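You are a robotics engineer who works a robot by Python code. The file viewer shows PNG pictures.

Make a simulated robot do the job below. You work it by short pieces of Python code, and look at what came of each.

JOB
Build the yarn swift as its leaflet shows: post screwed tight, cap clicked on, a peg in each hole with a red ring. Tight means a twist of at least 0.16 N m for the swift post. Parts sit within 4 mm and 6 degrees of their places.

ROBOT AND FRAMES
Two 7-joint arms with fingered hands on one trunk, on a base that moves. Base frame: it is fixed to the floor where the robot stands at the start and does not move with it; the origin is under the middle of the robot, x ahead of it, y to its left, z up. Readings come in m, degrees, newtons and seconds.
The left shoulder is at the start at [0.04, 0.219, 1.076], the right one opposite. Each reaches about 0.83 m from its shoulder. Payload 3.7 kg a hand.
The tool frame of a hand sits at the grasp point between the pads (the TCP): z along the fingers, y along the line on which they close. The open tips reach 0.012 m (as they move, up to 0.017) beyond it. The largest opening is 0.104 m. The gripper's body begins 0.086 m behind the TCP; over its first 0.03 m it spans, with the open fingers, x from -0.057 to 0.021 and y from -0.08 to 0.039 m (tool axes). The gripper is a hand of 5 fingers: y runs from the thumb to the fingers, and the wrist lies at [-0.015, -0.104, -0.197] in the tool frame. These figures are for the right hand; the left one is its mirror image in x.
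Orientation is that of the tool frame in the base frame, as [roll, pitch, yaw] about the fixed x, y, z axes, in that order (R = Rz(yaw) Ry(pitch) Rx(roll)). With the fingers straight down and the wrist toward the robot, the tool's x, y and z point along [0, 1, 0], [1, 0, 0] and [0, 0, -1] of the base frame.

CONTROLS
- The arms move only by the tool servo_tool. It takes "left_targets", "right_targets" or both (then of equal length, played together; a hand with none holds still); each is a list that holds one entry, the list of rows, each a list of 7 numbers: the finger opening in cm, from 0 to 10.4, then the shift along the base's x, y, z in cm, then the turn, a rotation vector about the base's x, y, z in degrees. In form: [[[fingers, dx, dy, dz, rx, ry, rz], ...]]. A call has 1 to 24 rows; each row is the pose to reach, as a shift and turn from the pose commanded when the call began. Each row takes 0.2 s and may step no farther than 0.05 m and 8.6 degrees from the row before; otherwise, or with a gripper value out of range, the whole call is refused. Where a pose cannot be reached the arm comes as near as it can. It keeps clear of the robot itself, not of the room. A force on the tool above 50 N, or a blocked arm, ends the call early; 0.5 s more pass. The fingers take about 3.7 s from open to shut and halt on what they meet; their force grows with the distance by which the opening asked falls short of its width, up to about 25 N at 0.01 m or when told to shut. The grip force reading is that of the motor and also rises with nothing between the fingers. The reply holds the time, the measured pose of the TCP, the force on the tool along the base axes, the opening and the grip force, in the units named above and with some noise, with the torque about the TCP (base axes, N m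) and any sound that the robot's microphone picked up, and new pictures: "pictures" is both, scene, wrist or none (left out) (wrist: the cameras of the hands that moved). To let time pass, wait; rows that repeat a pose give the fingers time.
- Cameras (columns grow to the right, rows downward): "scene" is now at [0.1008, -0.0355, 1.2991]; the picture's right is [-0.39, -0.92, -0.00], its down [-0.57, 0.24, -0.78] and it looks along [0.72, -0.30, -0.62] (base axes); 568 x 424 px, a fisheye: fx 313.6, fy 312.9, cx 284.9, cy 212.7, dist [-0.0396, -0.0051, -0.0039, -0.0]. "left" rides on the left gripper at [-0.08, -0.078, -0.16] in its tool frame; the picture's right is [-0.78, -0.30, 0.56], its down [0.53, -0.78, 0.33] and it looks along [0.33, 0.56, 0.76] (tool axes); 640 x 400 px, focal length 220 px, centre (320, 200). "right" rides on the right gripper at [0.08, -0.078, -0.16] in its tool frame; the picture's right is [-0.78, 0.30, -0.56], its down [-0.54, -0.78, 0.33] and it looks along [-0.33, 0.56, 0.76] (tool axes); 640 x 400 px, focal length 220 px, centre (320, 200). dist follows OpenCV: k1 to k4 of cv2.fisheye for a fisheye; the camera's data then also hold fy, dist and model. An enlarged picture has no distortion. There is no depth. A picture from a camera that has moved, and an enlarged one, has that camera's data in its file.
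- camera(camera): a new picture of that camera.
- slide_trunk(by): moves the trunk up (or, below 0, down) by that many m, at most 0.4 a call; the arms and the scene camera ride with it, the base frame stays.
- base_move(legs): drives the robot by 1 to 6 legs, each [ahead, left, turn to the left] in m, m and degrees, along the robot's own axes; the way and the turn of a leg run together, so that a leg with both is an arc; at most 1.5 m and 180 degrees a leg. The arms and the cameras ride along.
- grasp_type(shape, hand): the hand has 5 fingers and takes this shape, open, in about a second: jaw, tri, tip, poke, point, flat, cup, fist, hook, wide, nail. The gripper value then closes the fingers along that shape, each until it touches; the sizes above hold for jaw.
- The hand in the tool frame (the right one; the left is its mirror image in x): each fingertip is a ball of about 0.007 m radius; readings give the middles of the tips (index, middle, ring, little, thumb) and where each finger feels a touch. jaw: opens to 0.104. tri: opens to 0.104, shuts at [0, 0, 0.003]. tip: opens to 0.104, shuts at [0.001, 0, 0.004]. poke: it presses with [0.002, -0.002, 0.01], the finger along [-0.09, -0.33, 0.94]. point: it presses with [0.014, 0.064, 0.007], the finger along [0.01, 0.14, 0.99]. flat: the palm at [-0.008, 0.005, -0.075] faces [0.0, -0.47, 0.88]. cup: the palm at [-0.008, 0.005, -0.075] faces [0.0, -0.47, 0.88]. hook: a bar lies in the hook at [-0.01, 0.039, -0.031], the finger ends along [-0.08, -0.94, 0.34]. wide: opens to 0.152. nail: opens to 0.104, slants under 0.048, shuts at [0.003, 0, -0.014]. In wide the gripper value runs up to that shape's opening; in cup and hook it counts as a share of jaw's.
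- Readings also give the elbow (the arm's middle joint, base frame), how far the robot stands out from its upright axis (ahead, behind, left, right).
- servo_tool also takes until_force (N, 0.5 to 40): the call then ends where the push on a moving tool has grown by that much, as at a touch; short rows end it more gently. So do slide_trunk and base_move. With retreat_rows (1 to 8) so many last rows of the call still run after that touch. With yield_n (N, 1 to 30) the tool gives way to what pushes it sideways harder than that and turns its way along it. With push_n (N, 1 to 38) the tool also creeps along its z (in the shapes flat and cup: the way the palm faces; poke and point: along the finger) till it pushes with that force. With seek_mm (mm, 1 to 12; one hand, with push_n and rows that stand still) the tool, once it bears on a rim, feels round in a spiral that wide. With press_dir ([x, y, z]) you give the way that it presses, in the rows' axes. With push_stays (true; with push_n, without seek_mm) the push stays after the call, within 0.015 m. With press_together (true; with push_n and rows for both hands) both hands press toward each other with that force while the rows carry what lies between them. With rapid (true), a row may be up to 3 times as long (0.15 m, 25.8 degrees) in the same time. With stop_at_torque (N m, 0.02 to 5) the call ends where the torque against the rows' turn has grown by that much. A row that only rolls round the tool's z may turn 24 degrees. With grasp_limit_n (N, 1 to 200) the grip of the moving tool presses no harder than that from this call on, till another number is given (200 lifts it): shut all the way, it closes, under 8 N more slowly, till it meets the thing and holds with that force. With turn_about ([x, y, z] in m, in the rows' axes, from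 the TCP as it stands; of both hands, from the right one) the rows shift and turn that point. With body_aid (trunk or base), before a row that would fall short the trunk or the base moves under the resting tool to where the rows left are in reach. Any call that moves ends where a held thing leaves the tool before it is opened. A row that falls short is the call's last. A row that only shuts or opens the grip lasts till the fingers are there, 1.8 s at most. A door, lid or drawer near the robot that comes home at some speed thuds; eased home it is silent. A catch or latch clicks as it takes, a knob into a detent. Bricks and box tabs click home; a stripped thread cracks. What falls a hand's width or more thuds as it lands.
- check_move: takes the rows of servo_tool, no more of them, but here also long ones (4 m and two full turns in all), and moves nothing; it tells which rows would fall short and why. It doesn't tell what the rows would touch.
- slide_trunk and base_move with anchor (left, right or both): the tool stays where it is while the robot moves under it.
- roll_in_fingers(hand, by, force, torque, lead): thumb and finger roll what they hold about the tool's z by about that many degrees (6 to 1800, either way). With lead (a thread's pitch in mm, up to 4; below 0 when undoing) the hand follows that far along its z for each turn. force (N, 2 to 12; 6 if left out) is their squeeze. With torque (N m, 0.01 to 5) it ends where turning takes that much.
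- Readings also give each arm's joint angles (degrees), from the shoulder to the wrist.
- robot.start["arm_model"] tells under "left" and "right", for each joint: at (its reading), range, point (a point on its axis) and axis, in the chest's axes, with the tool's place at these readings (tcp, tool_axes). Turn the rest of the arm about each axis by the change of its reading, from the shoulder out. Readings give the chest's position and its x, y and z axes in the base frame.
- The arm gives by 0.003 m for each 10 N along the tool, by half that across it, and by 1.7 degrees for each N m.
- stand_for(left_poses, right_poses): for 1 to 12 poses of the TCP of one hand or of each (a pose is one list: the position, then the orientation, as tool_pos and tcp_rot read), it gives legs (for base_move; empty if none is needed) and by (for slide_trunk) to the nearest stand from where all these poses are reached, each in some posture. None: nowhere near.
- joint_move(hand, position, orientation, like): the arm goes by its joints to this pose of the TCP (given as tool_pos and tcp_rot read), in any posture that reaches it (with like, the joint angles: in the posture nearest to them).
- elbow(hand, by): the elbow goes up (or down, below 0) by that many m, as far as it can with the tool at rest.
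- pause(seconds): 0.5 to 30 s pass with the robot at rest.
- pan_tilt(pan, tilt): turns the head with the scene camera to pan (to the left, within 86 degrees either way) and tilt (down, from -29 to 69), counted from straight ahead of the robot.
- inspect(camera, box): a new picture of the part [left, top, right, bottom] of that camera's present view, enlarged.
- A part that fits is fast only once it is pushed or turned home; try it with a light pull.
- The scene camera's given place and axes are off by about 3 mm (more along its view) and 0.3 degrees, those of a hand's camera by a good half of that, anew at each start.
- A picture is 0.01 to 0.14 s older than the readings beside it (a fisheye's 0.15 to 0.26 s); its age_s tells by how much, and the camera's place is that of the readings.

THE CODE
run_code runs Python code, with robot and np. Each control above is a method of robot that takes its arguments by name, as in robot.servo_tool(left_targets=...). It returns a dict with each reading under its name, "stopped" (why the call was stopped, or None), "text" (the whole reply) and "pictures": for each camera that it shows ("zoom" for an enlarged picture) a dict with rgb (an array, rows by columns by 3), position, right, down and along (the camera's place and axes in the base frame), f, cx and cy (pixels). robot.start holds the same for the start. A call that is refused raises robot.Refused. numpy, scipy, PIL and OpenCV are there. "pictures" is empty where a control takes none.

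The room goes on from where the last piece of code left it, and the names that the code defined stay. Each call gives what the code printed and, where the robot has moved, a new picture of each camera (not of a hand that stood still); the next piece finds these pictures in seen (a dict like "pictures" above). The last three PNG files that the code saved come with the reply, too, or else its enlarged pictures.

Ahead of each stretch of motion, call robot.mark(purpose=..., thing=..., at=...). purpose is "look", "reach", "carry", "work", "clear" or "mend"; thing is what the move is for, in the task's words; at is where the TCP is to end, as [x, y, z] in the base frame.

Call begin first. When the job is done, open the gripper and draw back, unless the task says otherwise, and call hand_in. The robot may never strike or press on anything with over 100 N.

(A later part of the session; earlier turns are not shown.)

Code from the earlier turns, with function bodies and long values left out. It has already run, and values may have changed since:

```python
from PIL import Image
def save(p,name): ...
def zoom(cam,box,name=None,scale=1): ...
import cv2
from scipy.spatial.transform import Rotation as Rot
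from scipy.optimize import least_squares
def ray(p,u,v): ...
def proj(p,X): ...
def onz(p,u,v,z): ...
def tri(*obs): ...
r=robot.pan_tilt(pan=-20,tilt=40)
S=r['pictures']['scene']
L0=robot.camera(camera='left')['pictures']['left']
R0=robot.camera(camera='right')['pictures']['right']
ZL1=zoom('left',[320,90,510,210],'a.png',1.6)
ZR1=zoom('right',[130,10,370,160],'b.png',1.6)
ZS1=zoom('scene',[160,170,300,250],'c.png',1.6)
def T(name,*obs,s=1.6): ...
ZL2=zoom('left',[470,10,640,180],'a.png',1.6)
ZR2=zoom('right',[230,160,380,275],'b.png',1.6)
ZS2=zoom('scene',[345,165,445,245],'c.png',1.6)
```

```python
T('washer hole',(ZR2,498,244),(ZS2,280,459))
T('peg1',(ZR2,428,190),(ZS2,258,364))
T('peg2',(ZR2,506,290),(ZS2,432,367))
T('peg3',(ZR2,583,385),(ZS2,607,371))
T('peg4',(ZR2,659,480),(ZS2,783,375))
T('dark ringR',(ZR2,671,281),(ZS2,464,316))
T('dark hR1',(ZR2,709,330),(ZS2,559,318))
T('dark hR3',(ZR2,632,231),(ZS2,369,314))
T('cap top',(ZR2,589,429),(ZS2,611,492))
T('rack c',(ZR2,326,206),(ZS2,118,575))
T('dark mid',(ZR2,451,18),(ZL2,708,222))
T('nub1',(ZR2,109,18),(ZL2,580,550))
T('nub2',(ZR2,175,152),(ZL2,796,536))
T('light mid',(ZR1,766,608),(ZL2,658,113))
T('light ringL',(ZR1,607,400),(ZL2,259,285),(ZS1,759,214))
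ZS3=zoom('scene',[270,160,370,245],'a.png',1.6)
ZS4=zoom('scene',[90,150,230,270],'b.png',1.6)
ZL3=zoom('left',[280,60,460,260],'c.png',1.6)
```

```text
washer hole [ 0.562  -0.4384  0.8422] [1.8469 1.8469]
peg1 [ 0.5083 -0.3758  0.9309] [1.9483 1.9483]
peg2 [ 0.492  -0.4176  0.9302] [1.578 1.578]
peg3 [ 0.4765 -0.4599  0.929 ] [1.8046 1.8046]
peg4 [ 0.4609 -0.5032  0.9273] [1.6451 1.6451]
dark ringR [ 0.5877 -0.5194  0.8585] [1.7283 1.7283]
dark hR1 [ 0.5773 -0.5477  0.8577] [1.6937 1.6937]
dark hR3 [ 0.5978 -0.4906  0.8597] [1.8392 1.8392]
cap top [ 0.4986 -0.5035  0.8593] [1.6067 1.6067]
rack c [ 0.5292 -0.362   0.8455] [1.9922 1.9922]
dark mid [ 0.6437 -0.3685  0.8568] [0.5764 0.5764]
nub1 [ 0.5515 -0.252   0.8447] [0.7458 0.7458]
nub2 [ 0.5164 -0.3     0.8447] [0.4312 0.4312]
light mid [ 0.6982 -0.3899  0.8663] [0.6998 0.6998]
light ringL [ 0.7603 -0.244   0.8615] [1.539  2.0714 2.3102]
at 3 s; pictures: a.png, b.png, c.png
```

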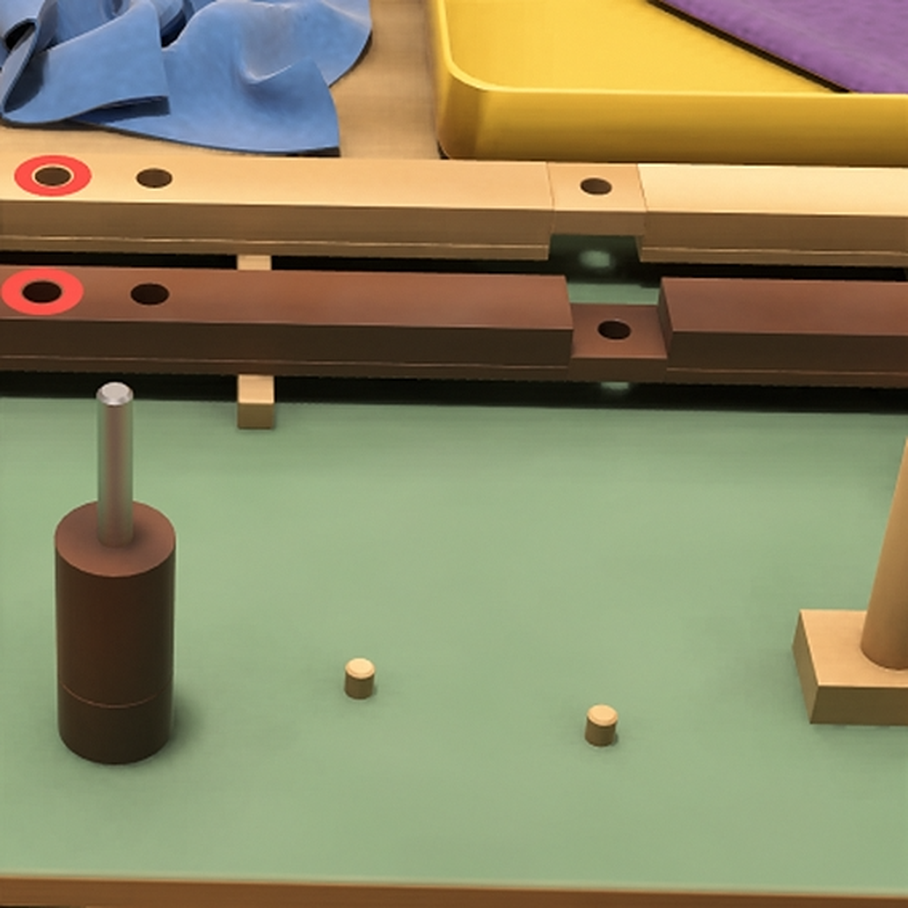

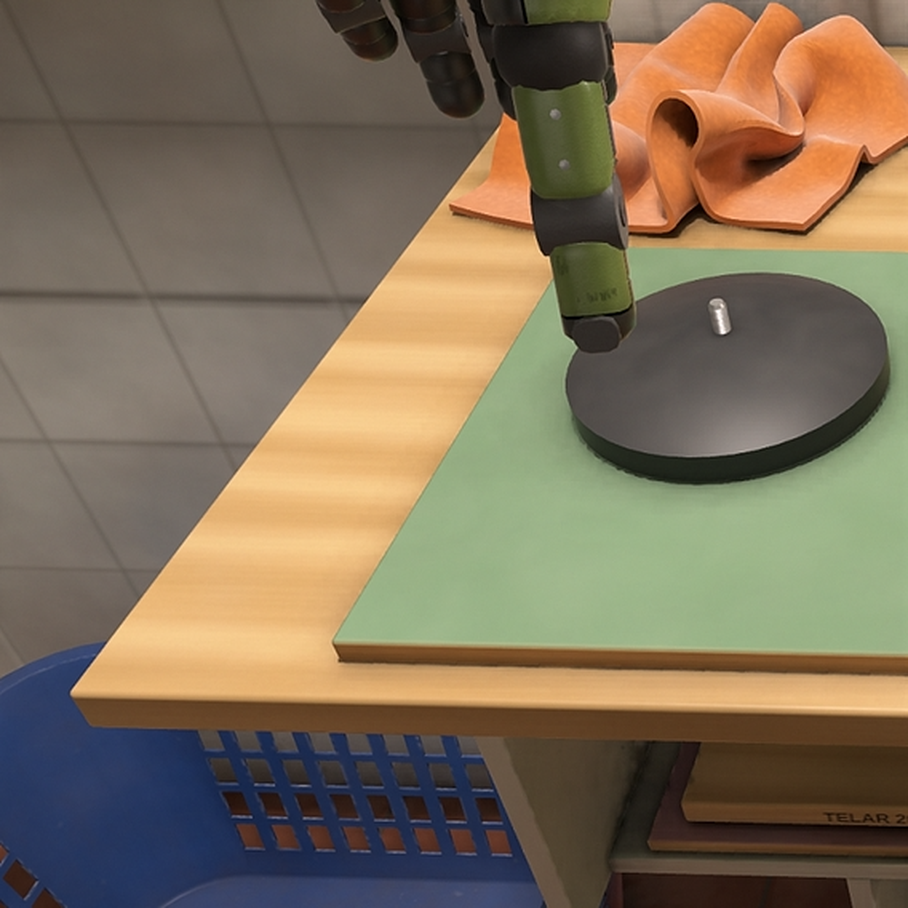

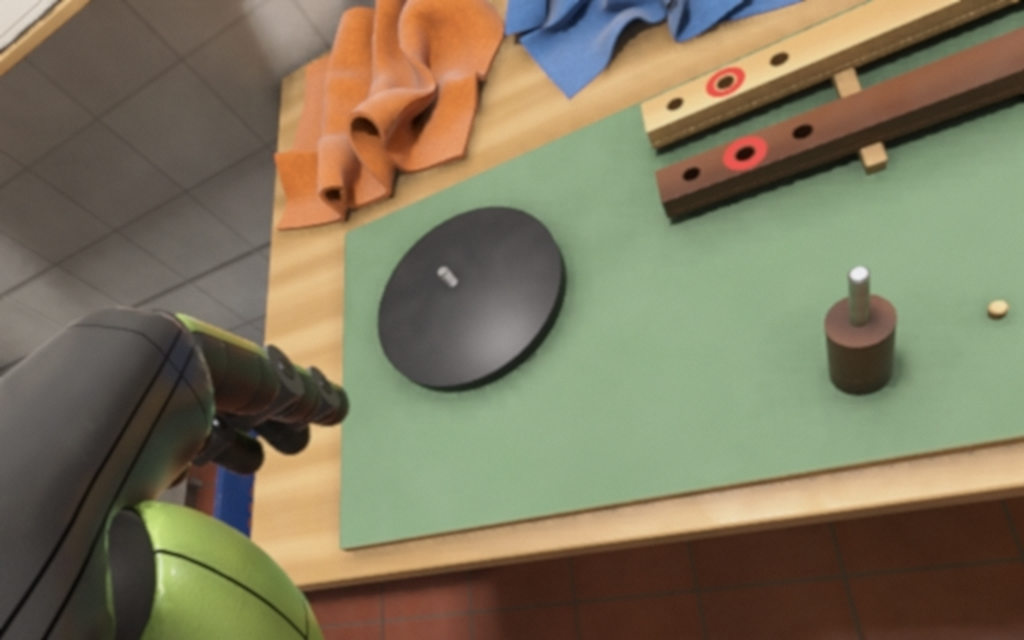

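```python
T('mat FL',(ZS4,333,642),(ZL3,341,546))
T('table FL',(ZS4,72,693),(R0,40*1.6,0*1.6))
def P(p,u,v,z,s=1.6): return onz(p,(u+.5)/s-.5,(v+.5)/s-.5,z)
print('mat FR',P(ZS2,884,838,0.833),'mat FL',P(ZS4,333,642,0.833),'mat BL',P(ZL3,346,232,0.833))
print('table FL',P(ZS4,72,693,0.823),'table FR',onz(S,493,258,0.823), 'table BL',P(ZL3,282,78,0.823),'table back',onz(S,300,134,0.823))
# robot base outline
for uv in [(497,338),(455,365),(560,350),(620,375)]: print('L base',[onz(L0,*uv,z)[:2] for z in (0.1,0.2,0.3)])
for uv in [(115,318),(100,285),(45,261),(0,260),(100,365),(75,398)]: print('R base',[onz(R0,*uv,z)[:2] for z in (0.1,0.2,0.3)])
print('cabinet bottom',onz(S,232,330,0),onz(S,395,330,0),'pillar',onz(S,400,367,0),onz(S,440,355,0),'basket',onz(S,165,333,0.0),onz(S,68,295,0.25),onz(S,170,318,0.25))
for uv in [(68,368),(455,325),(320,235),(215,456)]: print([P(ZS1,*uv,z) for z in (0.845,0.85)])
print(robot.stand_for(right_poses=[[0.76,-0.035,0.92,180,0,90],[0.5,-0.5,0.85,180,0,68],[0.70,-0.39,0.85,180,0,68]],left_poses=[[0.76,0.03,0.86,180,0,68]])['text'])
```

```text
mat FL [0.6477 0.1437 0.8255] [0.4601 0.4601]
table FL [0.6976 0.2562 0.764 ] [20.0152 20.0152]
mat FR [ 0.3801 -0.5049  0.833 ] mat FL [0.6385 0.1404 0.833 ] mat BL [0.9217 0.03   0.833 ]
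table FL [0.6555 0.2402 0.823 ] table FR [ 0.305  -0.6297  0.823 ] table BL [1.2193 0.0218 0.823 ] table back [ 1.0142 -0.4185  0.823 ]
L base [array([ 0.2609, -0.0463]), array([ 0.273 , -0.0498]), array([ 0.2852, -0.0532])]
L base [array([0.2208, 0.1392]), array([0.2363, 0.1197]), array([0.2519, 0.1003])]
L base [array([ 0.1839, -0.1909]), array([ 0.2027, -0.1819]), array([ 0.2214, -0.1729])]
L base [array([ 0.097 , -0.2775]), array([ 0.1233, -0.2611]), array([ 0.1495, -0.2446])]
R base [array([ 0.1643, -0.1977]), array([ 0.1739, -0.2049]), array([ 0.1836, -0.212 ])]
R base [array([ 0.2427, -0.0874]), array([ 0.2458, -0.1038]), array([ 0.2488, -0.1203])]
R base [array([0.2533, 0.0938]), array([0.2554, 0.0621]), array([0.2576, 0.0305])]
R base [array([0.214 , 0.1841]), array([0.2194, 0.1448]), array([0.2249, 0.1056])]
R base [array([ 0.0305, -0.2501]), array([ 0.0514, -0.2529]), array([ 0.0723, -0.2556])]
R base [array([-0.0594, -0.2465]), array([-0.031 , -0.2496]), array([-0.0025, -0.2527])]
cabinet bottom [ 0.8382 -0.0356  0.    ] [ 0.5516 -0.7531  0.    ] pillar [ 0.3677 -0.6732  0.    ] [ 0.3196 -0.887   0.    ] basket [0.9067 0.2883 0.    ] [1.054  0.7209 0.25  ] [0.8166 0.1963 0.25  ]
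[array([0.768, 0.04 , 0.845]), array([0.7606, 0.0392, 0.85  ])]
[array([ 0.7443, -0.1091,  0.845 ]), array([ 0.7372, -0.1083,  0.85  ])]
[array([ 0.8302, -0.068 ,  0.845 ]), array([ 0.8221, -0.0676,  0.85  ])]
[array([ 0.6924, -0.0081,  0.845 ]), array([ 0.6859, -0.0084,  0.85  ])]
legs: [[0.225, 0.075, 0.0]]
by: 0.0
at 3 s; pictures: scene
```

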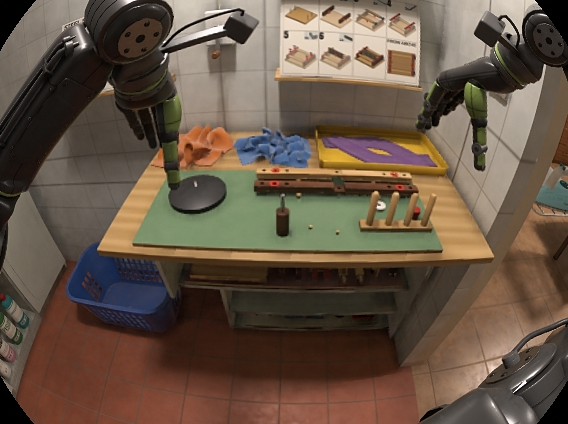

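```python
AM=robot.start['arm_model']
def fk(h,q):
    m=AM[h];R=np.eye(3);t=np.zeros(3);pts=[]
    for i in range(7):
        p=np.array(m['point'][i]);a=np.array(m['axis'][i]);a=a/np.linalg.norm(a)
        pts.append(R@p+t)
        Ri=Rot.from_rotvec(a*np.radians(q[i]-m['at'][i])).as_matrix()
        t=t+R@(p-Ri@p);R=R@Ri
    return R@np.array(m['tcp'])+t,R@np.array(m['tool_axes']).T,pts
def Rdown(yaw): return Rot.from_euler('xyz',[180,0,90+yaw],degrees=True).as_matrix()
def ik(h,p,R,q0=None):
    m=AM[h];lo,hi=np.array(m['range']).T
    q0=np.array([50,50,-20,90,80,-70,40.]) if q0 is None else np.clip(np.array(q0,float),lo+1,hi-1)
    def f(q):
        x,Rx,_=fk(h,q)
        return np.r_[(x-p)*1000,Rot.from_matrix(Rx@R.T).as_rotvec()*200,0.5*((q-(lo+hi)/2)/((hi-lo)/2))**4]
    s=least_squares(f,q0,bounds=(lo,hi),max_nfev=60)
    return s.x,np.linalg.norm(s.fun[:6]),np.minimum(s.x-lo,hi-s.x).min(),fk(h,s.x)[2][3]
poses={'post':(.592,.031,.88,-45),'stud':(.718,.252,.93,-30),'washer':(.685,-.197,.84,-80),'cap':(.651,-.281,.85,-90),'dark':(.737,-.074,.85,0),'light':(.796,-.072,.85,0),'lightUp':(.796,-.072,1.0,0),'pl0':(.718,.28,1.0,0),'pl20':(.718,.28,1.0,20),'pl90':(.748,.252,1.0,-90),'peg4':(.615,-.294,.91,-60),'hfar':(.878,.252,1.05,-10),'hnear':(.558,.252,1.05,-45),'hleft':(.718,.412,1.05,-10)}
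for st in [(0.25,0.04,1.075),(0.25,0.04,1.175)]:
    print(st)
    for k,(n,t,z,y) in poses.items():
        q,e,mg,el=ik('left',np.array([n,t,z])-st,Rdown(y)); print(' ',k,q.round(0),round(e,1),round(mg),(el+st).round(2))
```

```text
(0.25, 0.04, 1.075)
  post [ 77.  29. -77. 133.  55. -81.  56.] 0.0 11 [0.57 0.4  1.02]
  stud [ 67.  59. -51. 117.  74. -78.  22.] 0.0 27 [0.46 0.52 1.02]
  washer [ 81. -10. -86.  68.  83. -55.  -4.] 0.0 13 [0.6  0.19 1.03]
  cap [ 85. -23. -90.  53.  95. -51. -17.] 11.6 0 [0.57 0.12 1.05]
  dark [ 93.  -2. -99.  87.  56. -82.  94.] 0.0 21 [0.61 0.23 1.09]
  light [ 89.  -3. -94.  73.  53. -79.  81.] 0.0 20 [0.6  0.22 1.07]
  lightUp [110.  -5. -95.  68.  76. -81.  75.] 0.0 18 [0.58 0.22 1.18]
  pl0 [ 98.  60. -74. 118.  73. -88.  56.] 0.0 26 [0.46 0.53 1.1 ]
  pl20 [111.  55. -90. 118.  72. -94.  80.] 0.0 21 [0.47 0.51 1.14]
  pl90 [ 95.  48. -75.  78. 121. -88. -54.] 0.0 27 [0.52 0.48 1.1 ]
  peg4 [ 95. -23. -90.  70.  72. -57.  40.] 15.2 0 [0.57 0.12 1.1 ]
  hfar [ 90.  32. -55.  71.  62. -90.  21.] 0.0 25 [0.57 0.41 1.09]
  hnear [ 93.  74. -49. 133. 110. -85.  20.] 0.0 11 [0.39 0.56 1.09]
  hleft [ 83.  71. -48. 102.  83. -91.  18.] 0.0 24 [0.41 0.56 1.07]
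(0.25, 0.04, 1.175)
  post [ 51.  29. -74. 130.  35. -80.  44.] 0.0 14 [0.52 0.4  1.  ]
  stud [ 44.  56. -43. 117.  60. -72.  18.] 0.0 27 [0.43 0.51 1.05]
  washer [ 66. -11. -83.  61.  70. -52. -11.] 0.0 12 [0.57 0.18 1.05]
  cap [ 70. -23. -90.  50.  84. -46. -22.] 16.7 0 [0.56 0.12 1.08]
  dark [ 73.  -2. -95.  82.  37. -83.  90.] 0.0 21 [0.59 0.23 1.08]
  light [ 72.  -5. -89.  68.  36. -76.  79.] 0.0 18 [0.59 0.22 1.08]
  lightUp [ 96.  -3. -95.  73.  61. -79.  81.] 0.0 20 [0.6  0.22 1.21]
  pl0 [ 69.  61. -60. 123.  56. -85.  57.] 0.0 21 [0.45 0.53 1.12]
  pl20 [ 82.  56. -76. 123.  53. -95.  82.] 0.0 20 [0.48 0.51 1.15]
  pl90 [ 76.  48. -64.  83. 110. -84. -57.] 0.0 31 [0.51 0.49 1.13]
  peg4 [ 75. -23. -90.  69.  54. -57.  38.] 15.2 0 [0.56 0.12 1.1 ]
  hfar [ 77.  35. -54.  80.  57. -82.  24.] 0.0 33 [0.55 0.43 1.13]
  hnear [ 75.  84. -54. 143.  96. -68.  17.] 0.0 1 [0.34 0.57 1.17]
  hleft [ 54.  75. -34. 110.  76. -78.  19.] 0.0 34 [0.37 0.56 1.13]
at 3 s; pictures: none, as the robot has not moved
```

```python
for st in [(0.25,0.0,0.05),(0.25,-0.03,0.05),(0.27,-0.02,0.05),(0.25,-0.06,0.05)]:
    print(st)
    for k,(n,t,z,y) in poses.items():
        p=np.array([n,t,z])-st
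        q,e,mg,el=ik('left',p-[0,0,1.075],Rdown(y))
        r=robot.stand_for(left_poses=[[*map(float,p),180,0,90+y]])
        if r['legs'] or r['by'] or mg<12: print(' ',k,q.round(0),round(e,1),round(mg),r['legs'],r['by'])
zoom('scene',[380,100,568,400],'a.png',1.6)
ZRw=zoom('right',[180,200,500,400],'b.png',1.6)
```

```text
(0.25, 0.0, 0.05)
  post [ 61.  38. -72. 136.  47. -80.  46.] 0.0 8 [] 0.0
  washer [ 71.  -3. -81.  75.  72. -57.  -6.] 0.0 20 [[0.075, 0.0, 0.0]] 0.0
  cap [ 76. -18. -87.  58.  86. -53. -18.] 0.0 5 [[0.075, -0.075, 0.0]] 0.0
  pl90 [ 87.  52. -72.  78. 118. -88. -61.] 0.0 27 [[0.075, 0.0, 0.0]] 0.0
  peg4 [ 85. -19. -89.  76.  62. -62.  41.] 0.0 4 [[0.0, -0.075, 0.0]] 0.0
  hfar [ 86.  39. -58.  75.  65. -83.  20.] 0.0 32 [[0.075, 0.0, 0.0]] 0.0
  hnear [ 83.  89. -52. 136. 109. -74.   7.] 0.0 8 [] 0.0
(0.25, -0.03, 0.05)
  post [ 53.  42. -62. 138.  48. -81.  39.] 0.0 6 [] 0.0
  cap [ 76. -12. -86.  66.  83. -54. -15.] 0.0 11 [[0.0, -0.075, 0.0]] 0.0
  pl90 [ 90.  54. -76.  75. 121. -89. -66.] 0.0 26 [[0.075, 0.0, 0.0]] 0.0
  peg4 [ 85. -14. -89.  83.  61. -63.  43.] 0.0 9 [] 0.0
  hfar [ 89.  43. -64.  74.  70. -79.  17.] 0.0 36 [[0.075, 0.0, 0.0]] 0.0
  hnear [ 57.  97. -30. 133. 114. -70.  -3.] 0.0 11 [] 0.0
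(0.27, -0.02, 0.05)
  post [ 54.  41. -66. 141.  46. -83.  44.] 0.0 3 [] 0.0
  cap [ 75. -13. -87.  69.  81. -54. -10.] 0.0 10 [[0.075, 0.0, 0.0]] 0.0
  peg4 [ 85. -16. -89.  84.  60. -64.  46.] 0.0 7 [] 0.0
  hnear [ 67.  98. -37. 137. 115. -70.  -1.] 0.0 7 [] 0.0
(0.25, -0.06, 0.05)
  post [ 49.  48. -57. 140.  51. -78.  34.] 0.0 4 [] 0.0
  cap [ 73.  -6. -83.  74.  80. -57. -14.] 0.0 17 [[0.075, 0.0, 0.0]] 0.0
  pl90 [ 90.  56. -76.  72. 121. -92. -70.] 0.0 23 [[0.075, 0.0, 0.0]] 0.0
  hfar [ 91.  46. -67.  71.  74. -77.  13.] 0.0 38 [[0.075, 0.0, 0.0]] 0.0
at 3 s; pictures: scene, a.png, b.png
```

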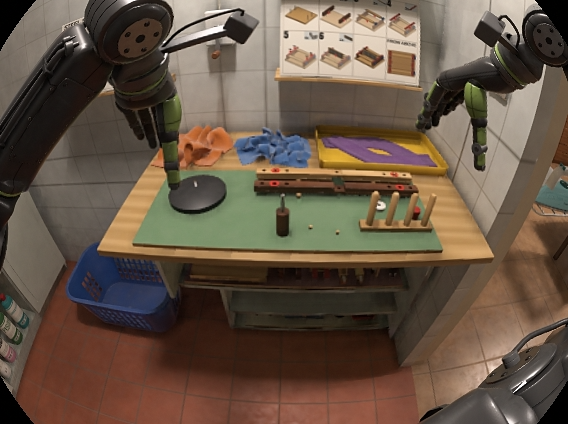

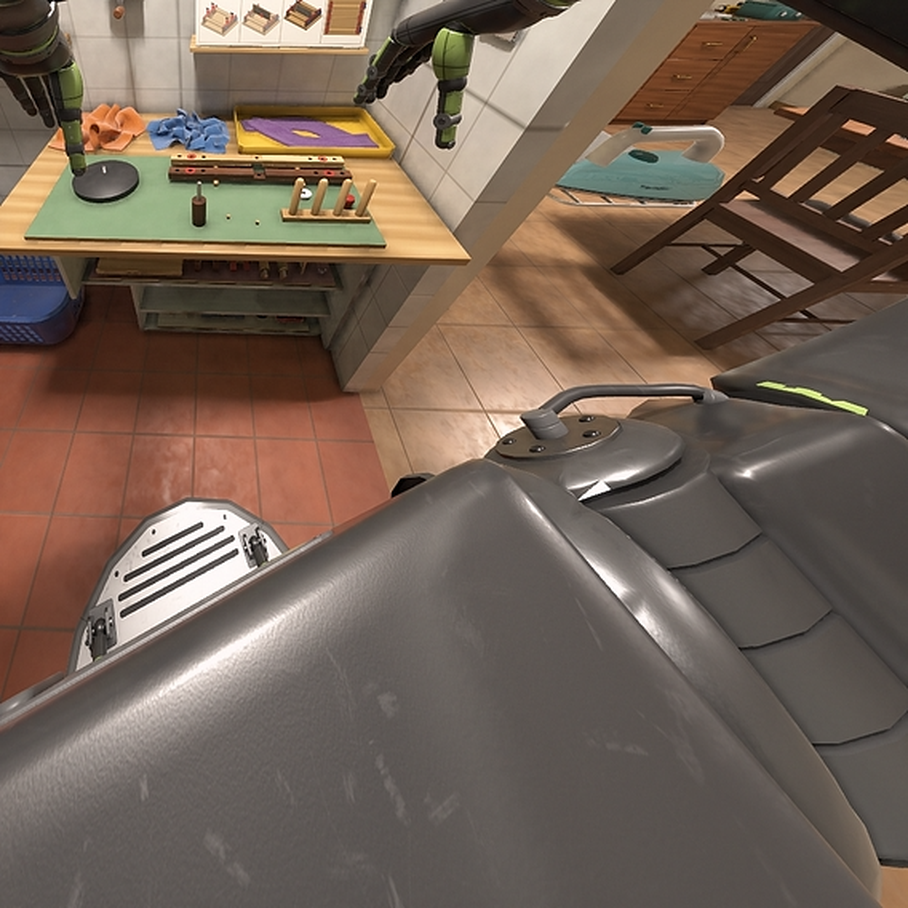

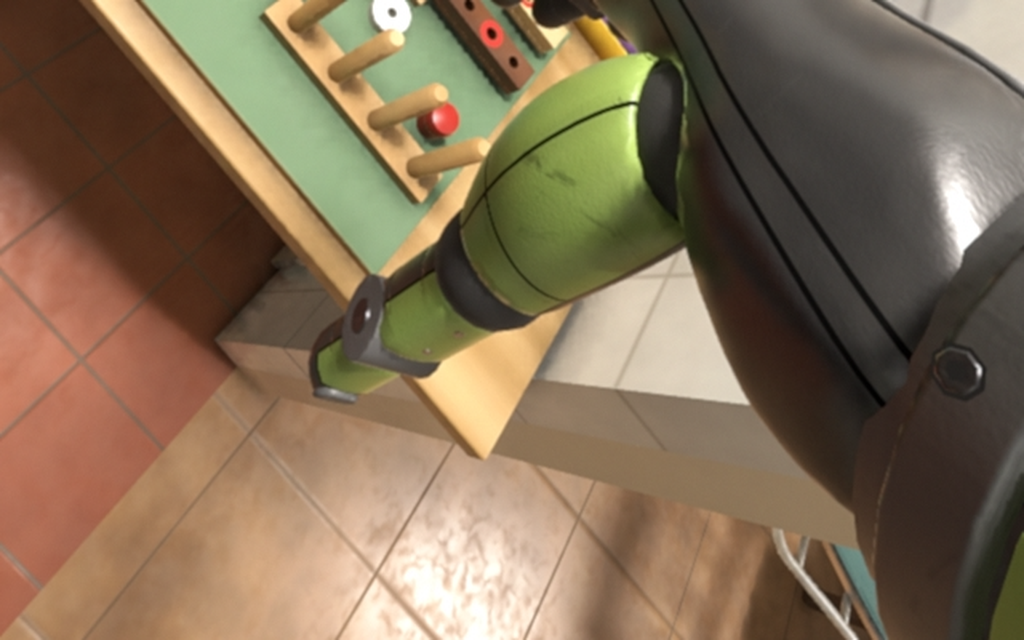

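```python
st0=robot.camera(camera='scene')
print(st0.keys())
def cm(h,p,R,cur):
    p0=np.array(cur[h+'_tool_pos']);R0_=Rot.from_euler('xyz',cur[h+'_tcp_rot'],degrees=True).as_matrix()
    row=[6.0,*((p-p0)*100),*Rot.from_matrix(R@R0_.T).as_rotvec(degrees=True)]
    return robot.check_move(**{h+'_targets':[[[float(x) for x in row]]]})
for st in [(0.27,-0.04,0.0)]:
    print(st)
    for k,(n,t,z,y) in poses.items():
        p=np.array([n,t,z])-st
        print(k,cm('left',p,Rdown(y),robot.start)['text'])
```

```text
dict_keys(['stopped', 'text', 'taken', 'pictures'])
(0.27, -0.04, 0.0)
post every row is in reach
left fingertips at the last pose, as now bent (base frame): [[0.358, 0.027, 0.878], [0.37, 0.038, 0.877], [0.383, 0.05, 0.881], [0.392, 0.062, 0.9], [0.279, 0.114, 0.879]]
stud every row is in reach
left fingertips at the last pose, as now bent (base frame): [[0.494, 0.259, 0.928], [0.504, 0.273, 0.927], [0.513, 0.288, 0.931], [0.518, 0.302, 0.95], [0.396, 0.323, 0.929]]
washer every row is in reach
left fingertips at the last pose, as now bent (base frame): [[0.418, -0.214, 0.838], [0.435, -0.212, 0.837], [0.452, -0.21, 0.841], [0.466, -0.204, 0.86], [0.404, -0.098, 0.839]]
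cap every row is in reach
left fingertips at the last pose, as now bent (base frame): [[0.374, -0.298, 0.848], [0.391, -0.299, 0.847], [0.408, -0.3, 0.851], [0.423, -0.297, 0.87], [0.38, -0.181, 0.849]]
dark every row is in reach
left fingertips at the last pose, as now bent (base frame): [[0.524, -0.039, 0.848], [0.525, -0.022, 0.847], [0.526, -0.005, 0.851], [0.523, 0.01, 0.87], [0.407, -0.033, 0.849]]
light every row is in reach
left fingertips at the last pose, as now bent (base frame): [[0.583, -0.037, 0.848], [0.584, -0.02, 0.847], [0.585, -0.003, 0.851], [0.582, 0.012, 0.87], [0.466, -0.031, 0.849]]
lightUp every row is in reach
left fingertips at the last pose, as now bent (base frame): [[0.583, -0.037, 0.998], [0.584, -0.02, 0.997], [0.585, -0.003, 1.001], [0.582, 0.012, 1.02], [0.466, -0.031, 0.999]]
pl0 every row is in reach
left fingertips at the last pose, as now bent (base frame): [[0.505, 0.315, 0.998], [0.506, 0.332, 0.997], [0.507, 0.349, 1.001], [0.504, 0.364, 1.02], [0.388, 0.321, 0.999]]
pl20 every row is in reach
left fingertips at the last pose, as now bent (base frame): [[0.503, 0.336, 0.998], [0.499, 0.352, 0.997], [0.494, 0.368, 1.001], [0.486, 0.381, 1.02], [0.391, 0.301, 0.999]]
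pl90 every row is in reach
left fingertips at the last pose, as now bent (base frame): [[0.471, 0.235, 0.998], [0.488, 0.234, 0.997], [0.505, 0.233, 1.001], [0.52, 0.236, 1.02], [0.477, 0.352, 0.999]]
peg4 every row is in reach
left fingertips at the last pose, as now bent (base frame): [[0.368, -0.306, 0.908], [0.383, -0.298, 0.907], [0.398, -0.291, 0.911], [0.41, -0.281, 0.93], [0.314, -0.202, 0.909]]
hfar every row is in reach
left fingertips at the last pose, as now bent (base frame): [[0.663, 0.277, 1.048], [0.667, 0.294, 1.047], [0.671, 0.31, 1.051], [0.67, 0.326, 1.07], [0.549, 0.303, 1.049]]
hnear every row is in reach
left fingertips at the last pose, as now bent (base frame): [[0.324, 0.248, 1.048], [0.336, 0.259, 1.047], [0.349, 0.271, 1.051], [0.358, 0.283, 1.07], [0.245, 0.335, 1.049]]
hleft every row is in reach
left fingertips at the last pose, as now bent (base frame): [[0.503, 0.437, 1.048], [0.507, 0.454, 1.047], [0.511, 0.47, 1.051], [0.51, 0.486, 1.07], [0.389, 0.463, 1.049]]
at 3 s; pictures: scene
```

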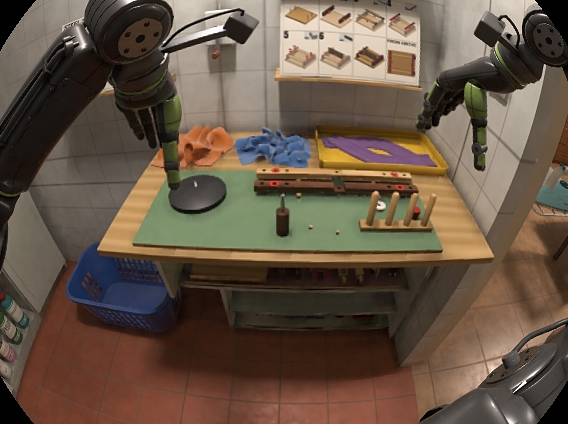

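```python
for st in [(0.25,-0.015,0.08)]:
    print(st)
    for k,(n,t,z,y) in poses.items():
        p=np.array([n,t,z])-st
        q,e,mg,el=ik('left',p-[0,0,1.075],Rdown(y))
        print(k,cm('left',p,Rdown(y),robot.start)['text'].split('\n')[0],q.round(0),round(mg),(el+st+[0,0,1.075]).round(2))
```

```text
(0.25, -0.015, 0.08)
post every row is in reach [ 47.  39. -64. 136.  41. -81.  37.] 8 [0.48 0.39 0.99]
stud every row is in reach [ 45.  65. -41. 114.  70. -67.  11.] 30 [0.4  0.49 1.06]
washer every row is in reach [ 65.  -1. -79.  76.  68. -57.  -8.] 22 [0.58 0.18 1.03]
cap every row is in reach [ 71. -16. -86.  60.  81. -53. -18.] 7 [0.57 0.1  1.06]
dark every row is in reach [ 74.   8. -92.  94.  37. -85.  89.] 30 [0.59 0.23 1.07]
light every row is in reach [ 74.   6. -88.  80.  38. -78.  79.] 29 [0.59 0.22 1.07]
lightUp every row is in reach [100.   7. -95.  83.  63. -80.  80.] 30 [0.6  0.22 1.21]
pl0 every row is in reach [ 69.  69. -57. 120.  63. -80.  48.] 24 [0.41 0.5  1.12]
pl20 every row is in reach [ 83.  65. -73. 122.  57. -90.  73.] 22 [0.44 0.49 1.14]
pl90 every row is in reach [ 83.  54. -70.  78. 116. -87. -64.] 28 [0.49 0.45 1.14]
peg4 every row is in reach [ 79. -16. -89.  79.  56. -62.  41.] 7 [0.58 0.1  1.1 ]
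hfar every row is in reach [ 83.  42. -59.  77.  65. -79.  19.] 36 [0.54 0.41 1.13]
hnear every row is in reach [ 58.  96. -37. 137. 109. -65.  -1.] 7 [0.28 0.52 1.18]
hleft every row is in reach [ 51.  77. -26. 102.  81. -80.   8.] 35 [0.36 0.51 1.12]
at 3 s; pictures: scene
```

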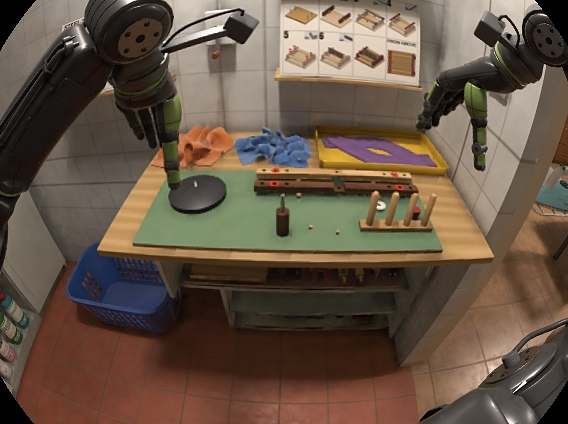

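```python
robot.mark(purpose='reach',thing='swift post',at=[0.67,-0.286,1.17])
r=robot.base_move(legs=[[0.242,-0.06,-22.0]])
print(r['stopped'],r['robot x, y, heading'])
r=robot.slide_trunk(by=0.07)
r=robot.pan_tilt(pan=5,tilt=48)
print(r['text']); cur=r
```

```text
None [0.2177, -0.1056, -22.7]
time_s: 7.8
left_tool_pos: [0.6608, -0.2956, 1.1679]
left_tcp_rot: [-179.9, -0.1, 67.3]
left_force: [-0.1, 1.2, 0.0]
left_torque: [0.02, 0.01, 0.0]
left_grip_width: 0.1036
left_gripper_force: 0.0
left_shape: jaw
left_fingertips: [[-0.006, 0.0582, 0.0027], [0.011, 0.0596, 0.0035], [0.0282, 0.0598, -0.0006], [0.0428, 0.0571, -0.0187], [0.0001, -0.0595, 0.0024]]
left_joint angles: [100.2, 10.4, -59.4, 92.4, 62.2, -113.8, 68.9]
left_elbow: [0.6409, -0.0017, 1.2092]
right_tool_pos: [0.408, -0.5772, 1.1998]
right_tcp_rot: [-179.9, -0.1, 67.3]
right_force: [-1.4, 0.4, -0.8]
right_torque: [0.01, 0.01, -0.01]
right_grip_width: 0.1038
right_gripper_force: 0.0
right_shape: jaw
right_fingertips: [[0.0061, 0.0584, 0.0032], [-0.0114, 0.0589, 0.004], [-0.0285, 0.0594, -0.0001], [-0.0436, 0.058, -0.0184], [0.0001, -0.0591, 0.0027]]
right_joint angles: [16.5, 112.5, 22.0, 114.4, 109.3, -81.4, 31.2]
right_elbow: [0.0442, -0.5832, 1.2702]
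trunk travel left (down, up): [-0.383, 0.088]
robot x, y, heading: [0.2177, -0.1056, -22.7]
stands out: [0.556, 0.355, 0.326, 0.588]
chest position: [0.2198, -0.1066, 1.1445]
chest axes: [[0.9222, -0.3866, -0.0013], [0.3866, 0.9222, 0.0018], [0.0005, -0.0021, 1.0]]
head pan, tilt: [5.1, 48.1]
at 8 s; pictures: scene, right, left
```

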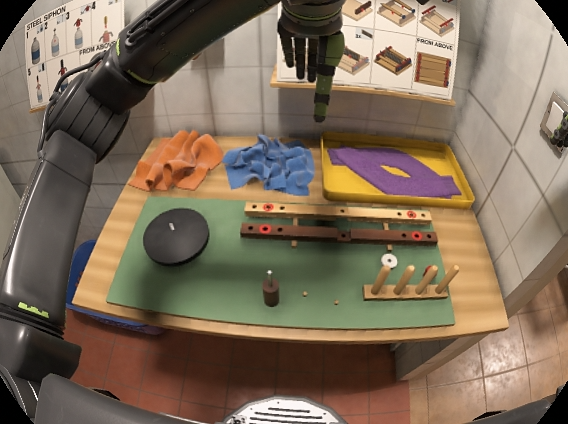

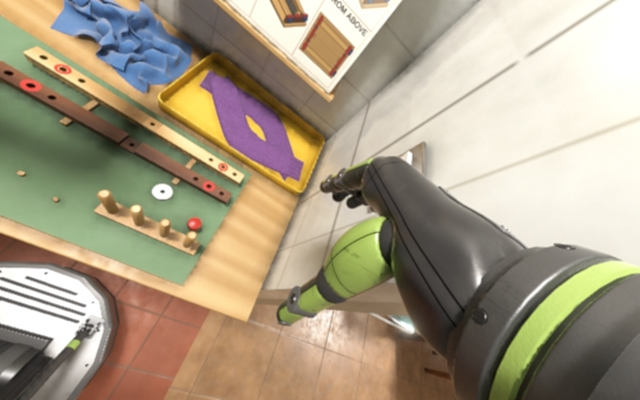

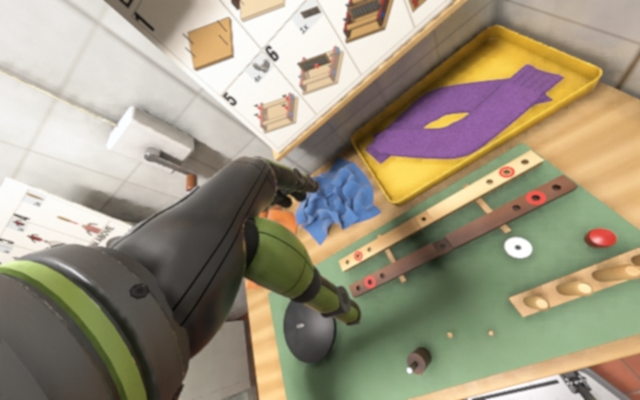

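```python
from scipy.ndimage import map_coordinates, gaussian_filter
def full(cam): 
    p=robot.camera(camera=cam)['pictures'][cam]; p['cam']=cam; return p
def zat(cam,X,k=6,name=None,scale=1.6,F=None):
    F=F or full(cam); u,v=proj(F,X); H,W=F['rgb'].shape[:2]
    w,h=(W/k,W/k) if cam=='scene' else (W/k,H/k)
    l=np.clip(u-w/2,0,W-w);t=np.clip(v-h/2,0,H-h)
    p=zoom(cam,[l,t,l+w,t+h],name,scale);p['cam']=cam;return p
def circ(C,r,n=48,a0=0,a1=360):
    a=np.radians(np.linspace(a0,a1,n,endpoint=False));return np.array(C)+r*np.c_[np.cos(a),np.sin(a),0*a]
def samp(img,uv): return np.stack([map_coordinates(img[...,c],[uv[:,1],uv[:,0]],order=1,mode='nearest') for c in range(3)],1)
def fitcirc(p,C,r,search=0.006,band=0.0015):
    # find a horizontal circle of radius r near C; returns centre on plane z=C[2], radius, rms
    img=gaussian_filter(p['rgb'].astype(float),(0.7,0.7,0));C=np.array(C,float);H,W=img.shape[:2]
    uv=proj(p,circ(C,r+0.002))
    if uv.min()<2 or uv[:,0].max()>W-3 or uv[:,1].max()>H-3: return None
    g=np.arange(-search,search+1e-9,0.0005);D=np.array([[a,b,0] for a in g for b in g])
    I=samp(img,proj(p,(D[:,None]+circ(C,r-0.0012,24)[None]).reshape(-1,3)));O=samp(img,proj(p,(D[:,None]+circ(C,r+0.0012,24)[None]).reshape(-1,3)))
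    d=(I-O).reshape(len(D),24,3);m=d.mean(1);m/=np.linalg.norm(m,axis=1,keepdims=True)+1e-9
    sc=np.percentile((d*m[:,None]).sum(2),25,axis=1);C=C+D[sc.argmax()]
    for it in range(2):
        U=circ([0,0,0],1,48);s=np.linspace(-band,band,31);E=[]
        for u in U:
            v=samp(img,proj(p,C+np.outer(r+s,u)));gr=np.linalg.norm(np.gradient(v,axis=0),axis=1);w=np.maximum(gr-0.6*gr.max(),0)
            E.append(C+(r+(w@s)/(w.sum()+1e-9))*u)
        E=np.array(E)
        so=least_squares(lambda x:(np.linalg.norm(E[:,:2]-x[:2],axis=1)-x[2])*1000,[C[0],C[1],r],loss='soft_l1',f_scale=0.15)
        C=np.array([so.x[0],so.x[1],C[2]]);r=so.x[2]
    return C,r,np.sqrt(np.mean(so.fun**2)),sc.max()
ud=np.array([-0.1176,-0.2972,0]);ud/=np.linalg.norm(ud)
dm=np.array([0.6465,-0.3708,0.861]);lm=np.array([0.7603,-0.244,0.861])+0.16*ud
FEAT={}
for nm,c in (('d',dm),('l',lm)):
    for s in (-190,-160,-130,130,160,190):
        FEAT[f'{nm}{s}']=(c+ud*s/1000,(0.0115 if abs(s)==160 else 0.0053))
FEAT['l0']=(lm,0.0048);FEAT['d0']=(dm-[0,0,0.01],0.0048)
FEAT['wash']=(np.array([0.562,-0.4384,0.8422]),0.0046)
VIEWS=[]  # (cam, group, picture)
for g,c,ps in (('S0','scene',[ZS1,ZS2,ZS3]),('L0','left',[ZL1,ZL2]),('R0','right',[ZR1,ZR2])):
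    for p in ps: p['cam']=c; VIEWS.append((c,g,p))
NEW={}
for c,g in (('scene','S1'),('left','L1'),('right','R1')):
    F=full(c)
    for i,X in enumerate([(dm+lm)/2-0.16*ud,(dm+lm)/2,(dm+lm)/2+0.16*ud,[0.53,-0.46,0.86]]):
        p=zat(c,X,5,F=F);VIEWS.append((c,g,p));NEW[c,i]=p
OBS=[]
def harvest(c,g,p,verbose=True,names=None):
    for k,(X,r) in FEAT.items():
        if names and k not in names: continue
        if (X-p['position'])@p['along']<0.03: continue
        o=fitcirc(p,X,r)
        if o is None: continue
        ok=o[2]<0.3 and abs(o[1]-r)<0.0012 and o[3]>12
        if verbose: print(g,k,((o[0]-X)*1000).round(1)[:2],round(o[1]*1000,2),round(o[2],2),round(o[3]),ok)
        if ok: OBS.append((k,c,g,p,proj(p,o[0])))
for v in VIEWS: harvest(*v)
print([NEW['scene',i]['position'] for i in range(4)],[NEW['left',i]['position'] for i in range(4)])
```

```text
S0 d-190 [-3.5 -0.4] 5.25 0.1 135 True
S0 d-160 [-3.1 -0.5] 11.5 0.45 81 False
S0 d-130 [-3.8 -0.1] 5.22 0.08 127 True
S0 l-190 [-3.  -0.3] 5.26 0.1 216 True
S0 l-160 [-2.7 -0.3] 11.29 0.13 107 True
S0 l-130 [-3.4  0. ] 5.26 0.08 215 True
S0 d130 [-4.7  2.2] 5.26 0.07 122 True
S0 d160 [-4.4  2.1] 11.4 0.4 87 False
S0 d190 [-4.8  2.9] 5.26 0.09 130 True
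S0 l130 [-4.4  2.4] 5.25 0.08 213 True
S0 l160 [-4.1  2.4] 11.29 0.41 139 False
S0 l190 [-4.6  3.2] 5.25 0.06 216 True
S0 wash [-2.1 -0.4] 4.31 0.13 185 True
S0 d-130 [-3.9 -0.1] 5.26 0.07 133 True
S0 l-130 [-3.5  0.1] 5.28 0.06 222 True
S0 l0 [-4.2  1.2] 4.54 0.07 205 True
S0 d0 [-3.5  0.3] 4.51 0.09 106 True
L0 d-190 [ 2.  -1.3] 4.95 0.09 118 True
L0 d-160 [ 2.1 -1.5] 11.71 0.22 73 True
L0 d-130 [ 1.6 -1.5] 5.01 0.05 121 True
L0 l-190 [ 3.2 -1.6] 4.99 0.06 180 True
L0 d-190 [ 2.2 -1.2] 4.71 0.11 85 True
L0 d-160 [ 2.3 -1.4] 11.84 0.26 55 True
L0 d-130 [ 1.9 -1.4] 4.81 0.09 90 True
L0 l-190 [ 3.5 -1.6] 4.75 0.1 135 True
L0 l-160 [ 3.6 -1.8] 11.0 0.14 73 True
L0 l-130 [ 3.1 -1.7] 4.84 0.09 144 True
L0 l0 [ 2.2 -2. ] 4.24 0.09 150 True
L0 d0 [ 1.6 -2.3] 4.27 0.09 81 True
R0 d-190 [0.8 1.8] 4.72 0.12 93 True
R0 d-160 [1.  1.9] 11.91 0.24 55 True
R0 d-130 [0.6 1.8] 4.63 0.1 98 True
R0 l-190 [1.5 1.7] 4.66 0.11 149 True
R0 l-160 [1.8 1.7] 10.91 0.16 71 True
R0 l-130 [1.3 1.6] 4.55 0.08 143 True
R0 l0 [1.  2.1] 3.88 0.11 129 True
R0 d130 [0.1 2.1] 4.77 0.09 111 True
R0 d160 [0.4 2. ] 11.92 0.3 63 True
R0 d190 [0.  2.2] 4.81 0.09 118 True
R0 l130 [-3.5  3.8] 4.24 0.65 15 False
R0 l160 [-4.4  1.2] 9.99 0.78 8 False
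R0 l190 [-8.  -1.6] 5.4 0.52 1 False
R0 d0 [0.9 1.7] 4.14 0.09 102 True
R0 wash [1.9 0.5] 3.8 0.06 162 True
S1 d-190 [-0.6  0.2] 5.34 0.06 141 True
S1 d-160 [-0.4  0.1] 11.47 0.08 91 True
S1 d-130 [-0.7  0.2] 5.32 0.07 136 True
S1 l-190 [0.3 0.3] 5.34 0.05 234 True
S1 l-160 [0.5 0.2] 11.43 0.12 128 True
S1 l-130 [0.2 0.2] 5.34 0.04 227 True
S1 l0 [0.1 0.6] 4.57 0.14 161 True
S1 d0 [-0.1  0.1] 4.62 0.08 70 True
S1 wash [ 1. -1.] 4.39 0.03 250 True
S1 d130 [-0.5  1. ] 5.29 0.06 126 True
S1 d160 [-0.3  0.9] 11.43 0.15 94 True
S1 d190 [-0.4  1.4] 5.3 0.05 135 True
S1 l130 [0.2 1.2] 5.29 0.07 228 True
S1 l160 [0.4 1.1] 11.36 0.14 156 True
S1 l190 [0.2 1.5] 5.29 0.06 222 True
S1 wash [ 1.1 -1. ] 4.37 0.05 249 True
S1 d130 [-0.7  0.9] 5.3 0.06 126 True
S1 d160 [-0.5  0.8] 11.43 0.12 92 True
S1 d190 [-0.7  1.2] 5.29 0.07 135 True
S1 l130 [0.1 1. ] 5.32 0.06 227 True
S1 l160 [0.3 0.9] 11.36 0.12 157 True
S1 l190 [0.1 1.4] 5.29 0.06 225 True
S1 wash [ 0.8 -1.1] 4.38 0.05 253 True
L1 d-190 [-0.4 -0.8] 5.21 0.05 84 True
L1 d-160 [-0.3 -0.6] 11.58 0.13 71 True
L1 d-130 [-0.6 -0.8] 5.27 0.03 60 True
L1 l-190 [ 0.4 -1.1] 5.17 0.04 167 True
L1 l-160 [ 0.6 -1. ] 11.26 0.09 109 True
L1 l-130 [ 0.2 -1. ] 5.2 0.04 145 True
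L1 l0 [-0.1 -0.8] 4.46 0.05 167 True
L1 d0 [-0.9 -0.7] 4.72 0.18 53 True
L1 d130 [-1.3 -0.3] 5.29 0.03 72 True
L1 d160 [-1.4 -0.5] 11.54 0.06 91 True
L1 d190 [-1.5 -0.3] 5.29 0.03 93 True
L1 l130 [-0.5 -0.7] 5.26 0.03 164 True
L1 l160 [-0.5 -0.8] 11.29 0.08 157 True
L1 l190 [-0.7 -0.6] 5.25 0.02 191 True
L1 wash [-0.2 -1.6] 4.31 0.02 239 True
R1 d-190 [2.7 2.8] 5.25 0.06 151 True
R1 d-160 [2.9 2.9] 11.59 0.1 92 True
R1 d-130 [2.6 2.7] 5.22 0.07 151 True
R1 l-190 [3.8 2.7] 5.24 0.05 239 True
R1 l-160 [4.  2.7] 11.36 0.09 127 True
R1 l-130 [3.6 2.5] 5.24 0.04 235 True
R1 l0 [3.3 2.2] 4.52 0.06 194 True
R1 d0 [2.8 2.6] 4.55 0.08 85 True
R1 d130 [2.  2.2] 5.21 0.04 140 True
R1 d160 [2.2 2.2] 11.68 0.25 80 True
R1 d190 [1.9 2.2] 5.21 0.04 146 True
R1 l130 [3.  2.1] 5.17 0.04 242 True
R1 l160 [3.1 2. ] 11.26 0.04 164 True
R1 l190 [2.9 2. ] 5.13 0.04 232 True
R1 wash [3.4 1.3] 4.22 0.04 277 True
R1 d130 [2.  2.2] 5.21 0.04 133 True
R1 d160 [2.2 2.2] 11.61 0.17 86 True
R1 d190 [1.9 2.2] 5.21 0.04 142 True
R1 wash [3.4 1.3] 4.25 0.04 283 True
[array([ 0.3143, -0.1396,  1.3541]), array([ 0.3143, -0.1396,  1.3541]), array([ 0.3143, -0.1396,  1.3541]), array([ 0.3143, -0.1396,  1.3541])] [array([ 0.5579, -0.3401,  1.3286]), array([ 0.5579, -0.3401,  1.3286]), array([ 0.5579, -0.3401,  1.3286]), array([ 0.5579, -0.3401,  1.3286])]
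at 8 s; pictures: 136_zoom.png, 137_zoom.png, 138_zoom.png
```

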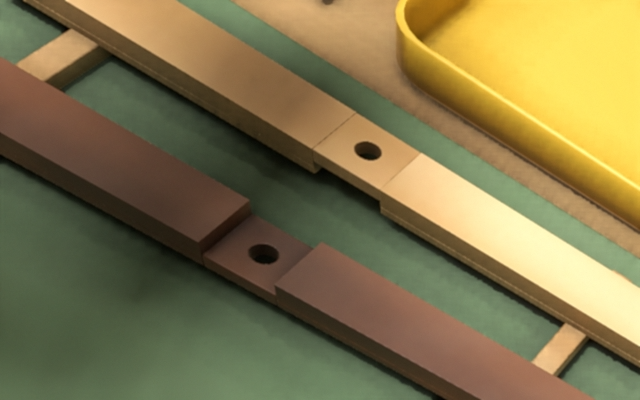

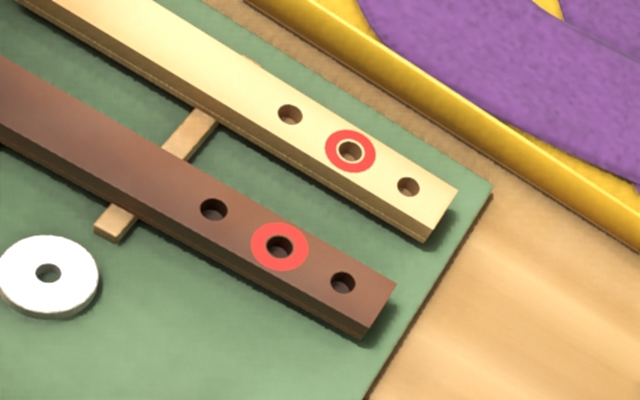

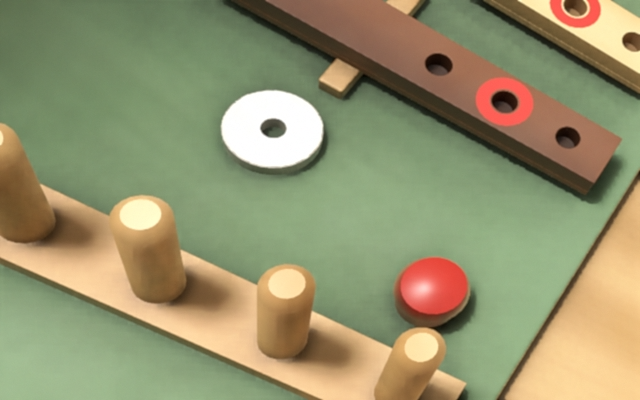

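```python
A1=zat('scene',[0.5607,-0.1923,0.89],8,'a.png')
A2=zat('scene',[0.7596,-0.0345,0.87],7,'b.png')
A3=zat('left',[0.5607,-0.1923,0.89],6);A4=zat('left',[0.7596,-0.0345,0.87],6)
Image.fromarray(np.vstack([A3['rgb'],A4['rgb']])).resize((1024,1280),Image.LANCZOS).save('c.png')
```

```text
at 8 s; pictures: a.png, b.png, c.png
```

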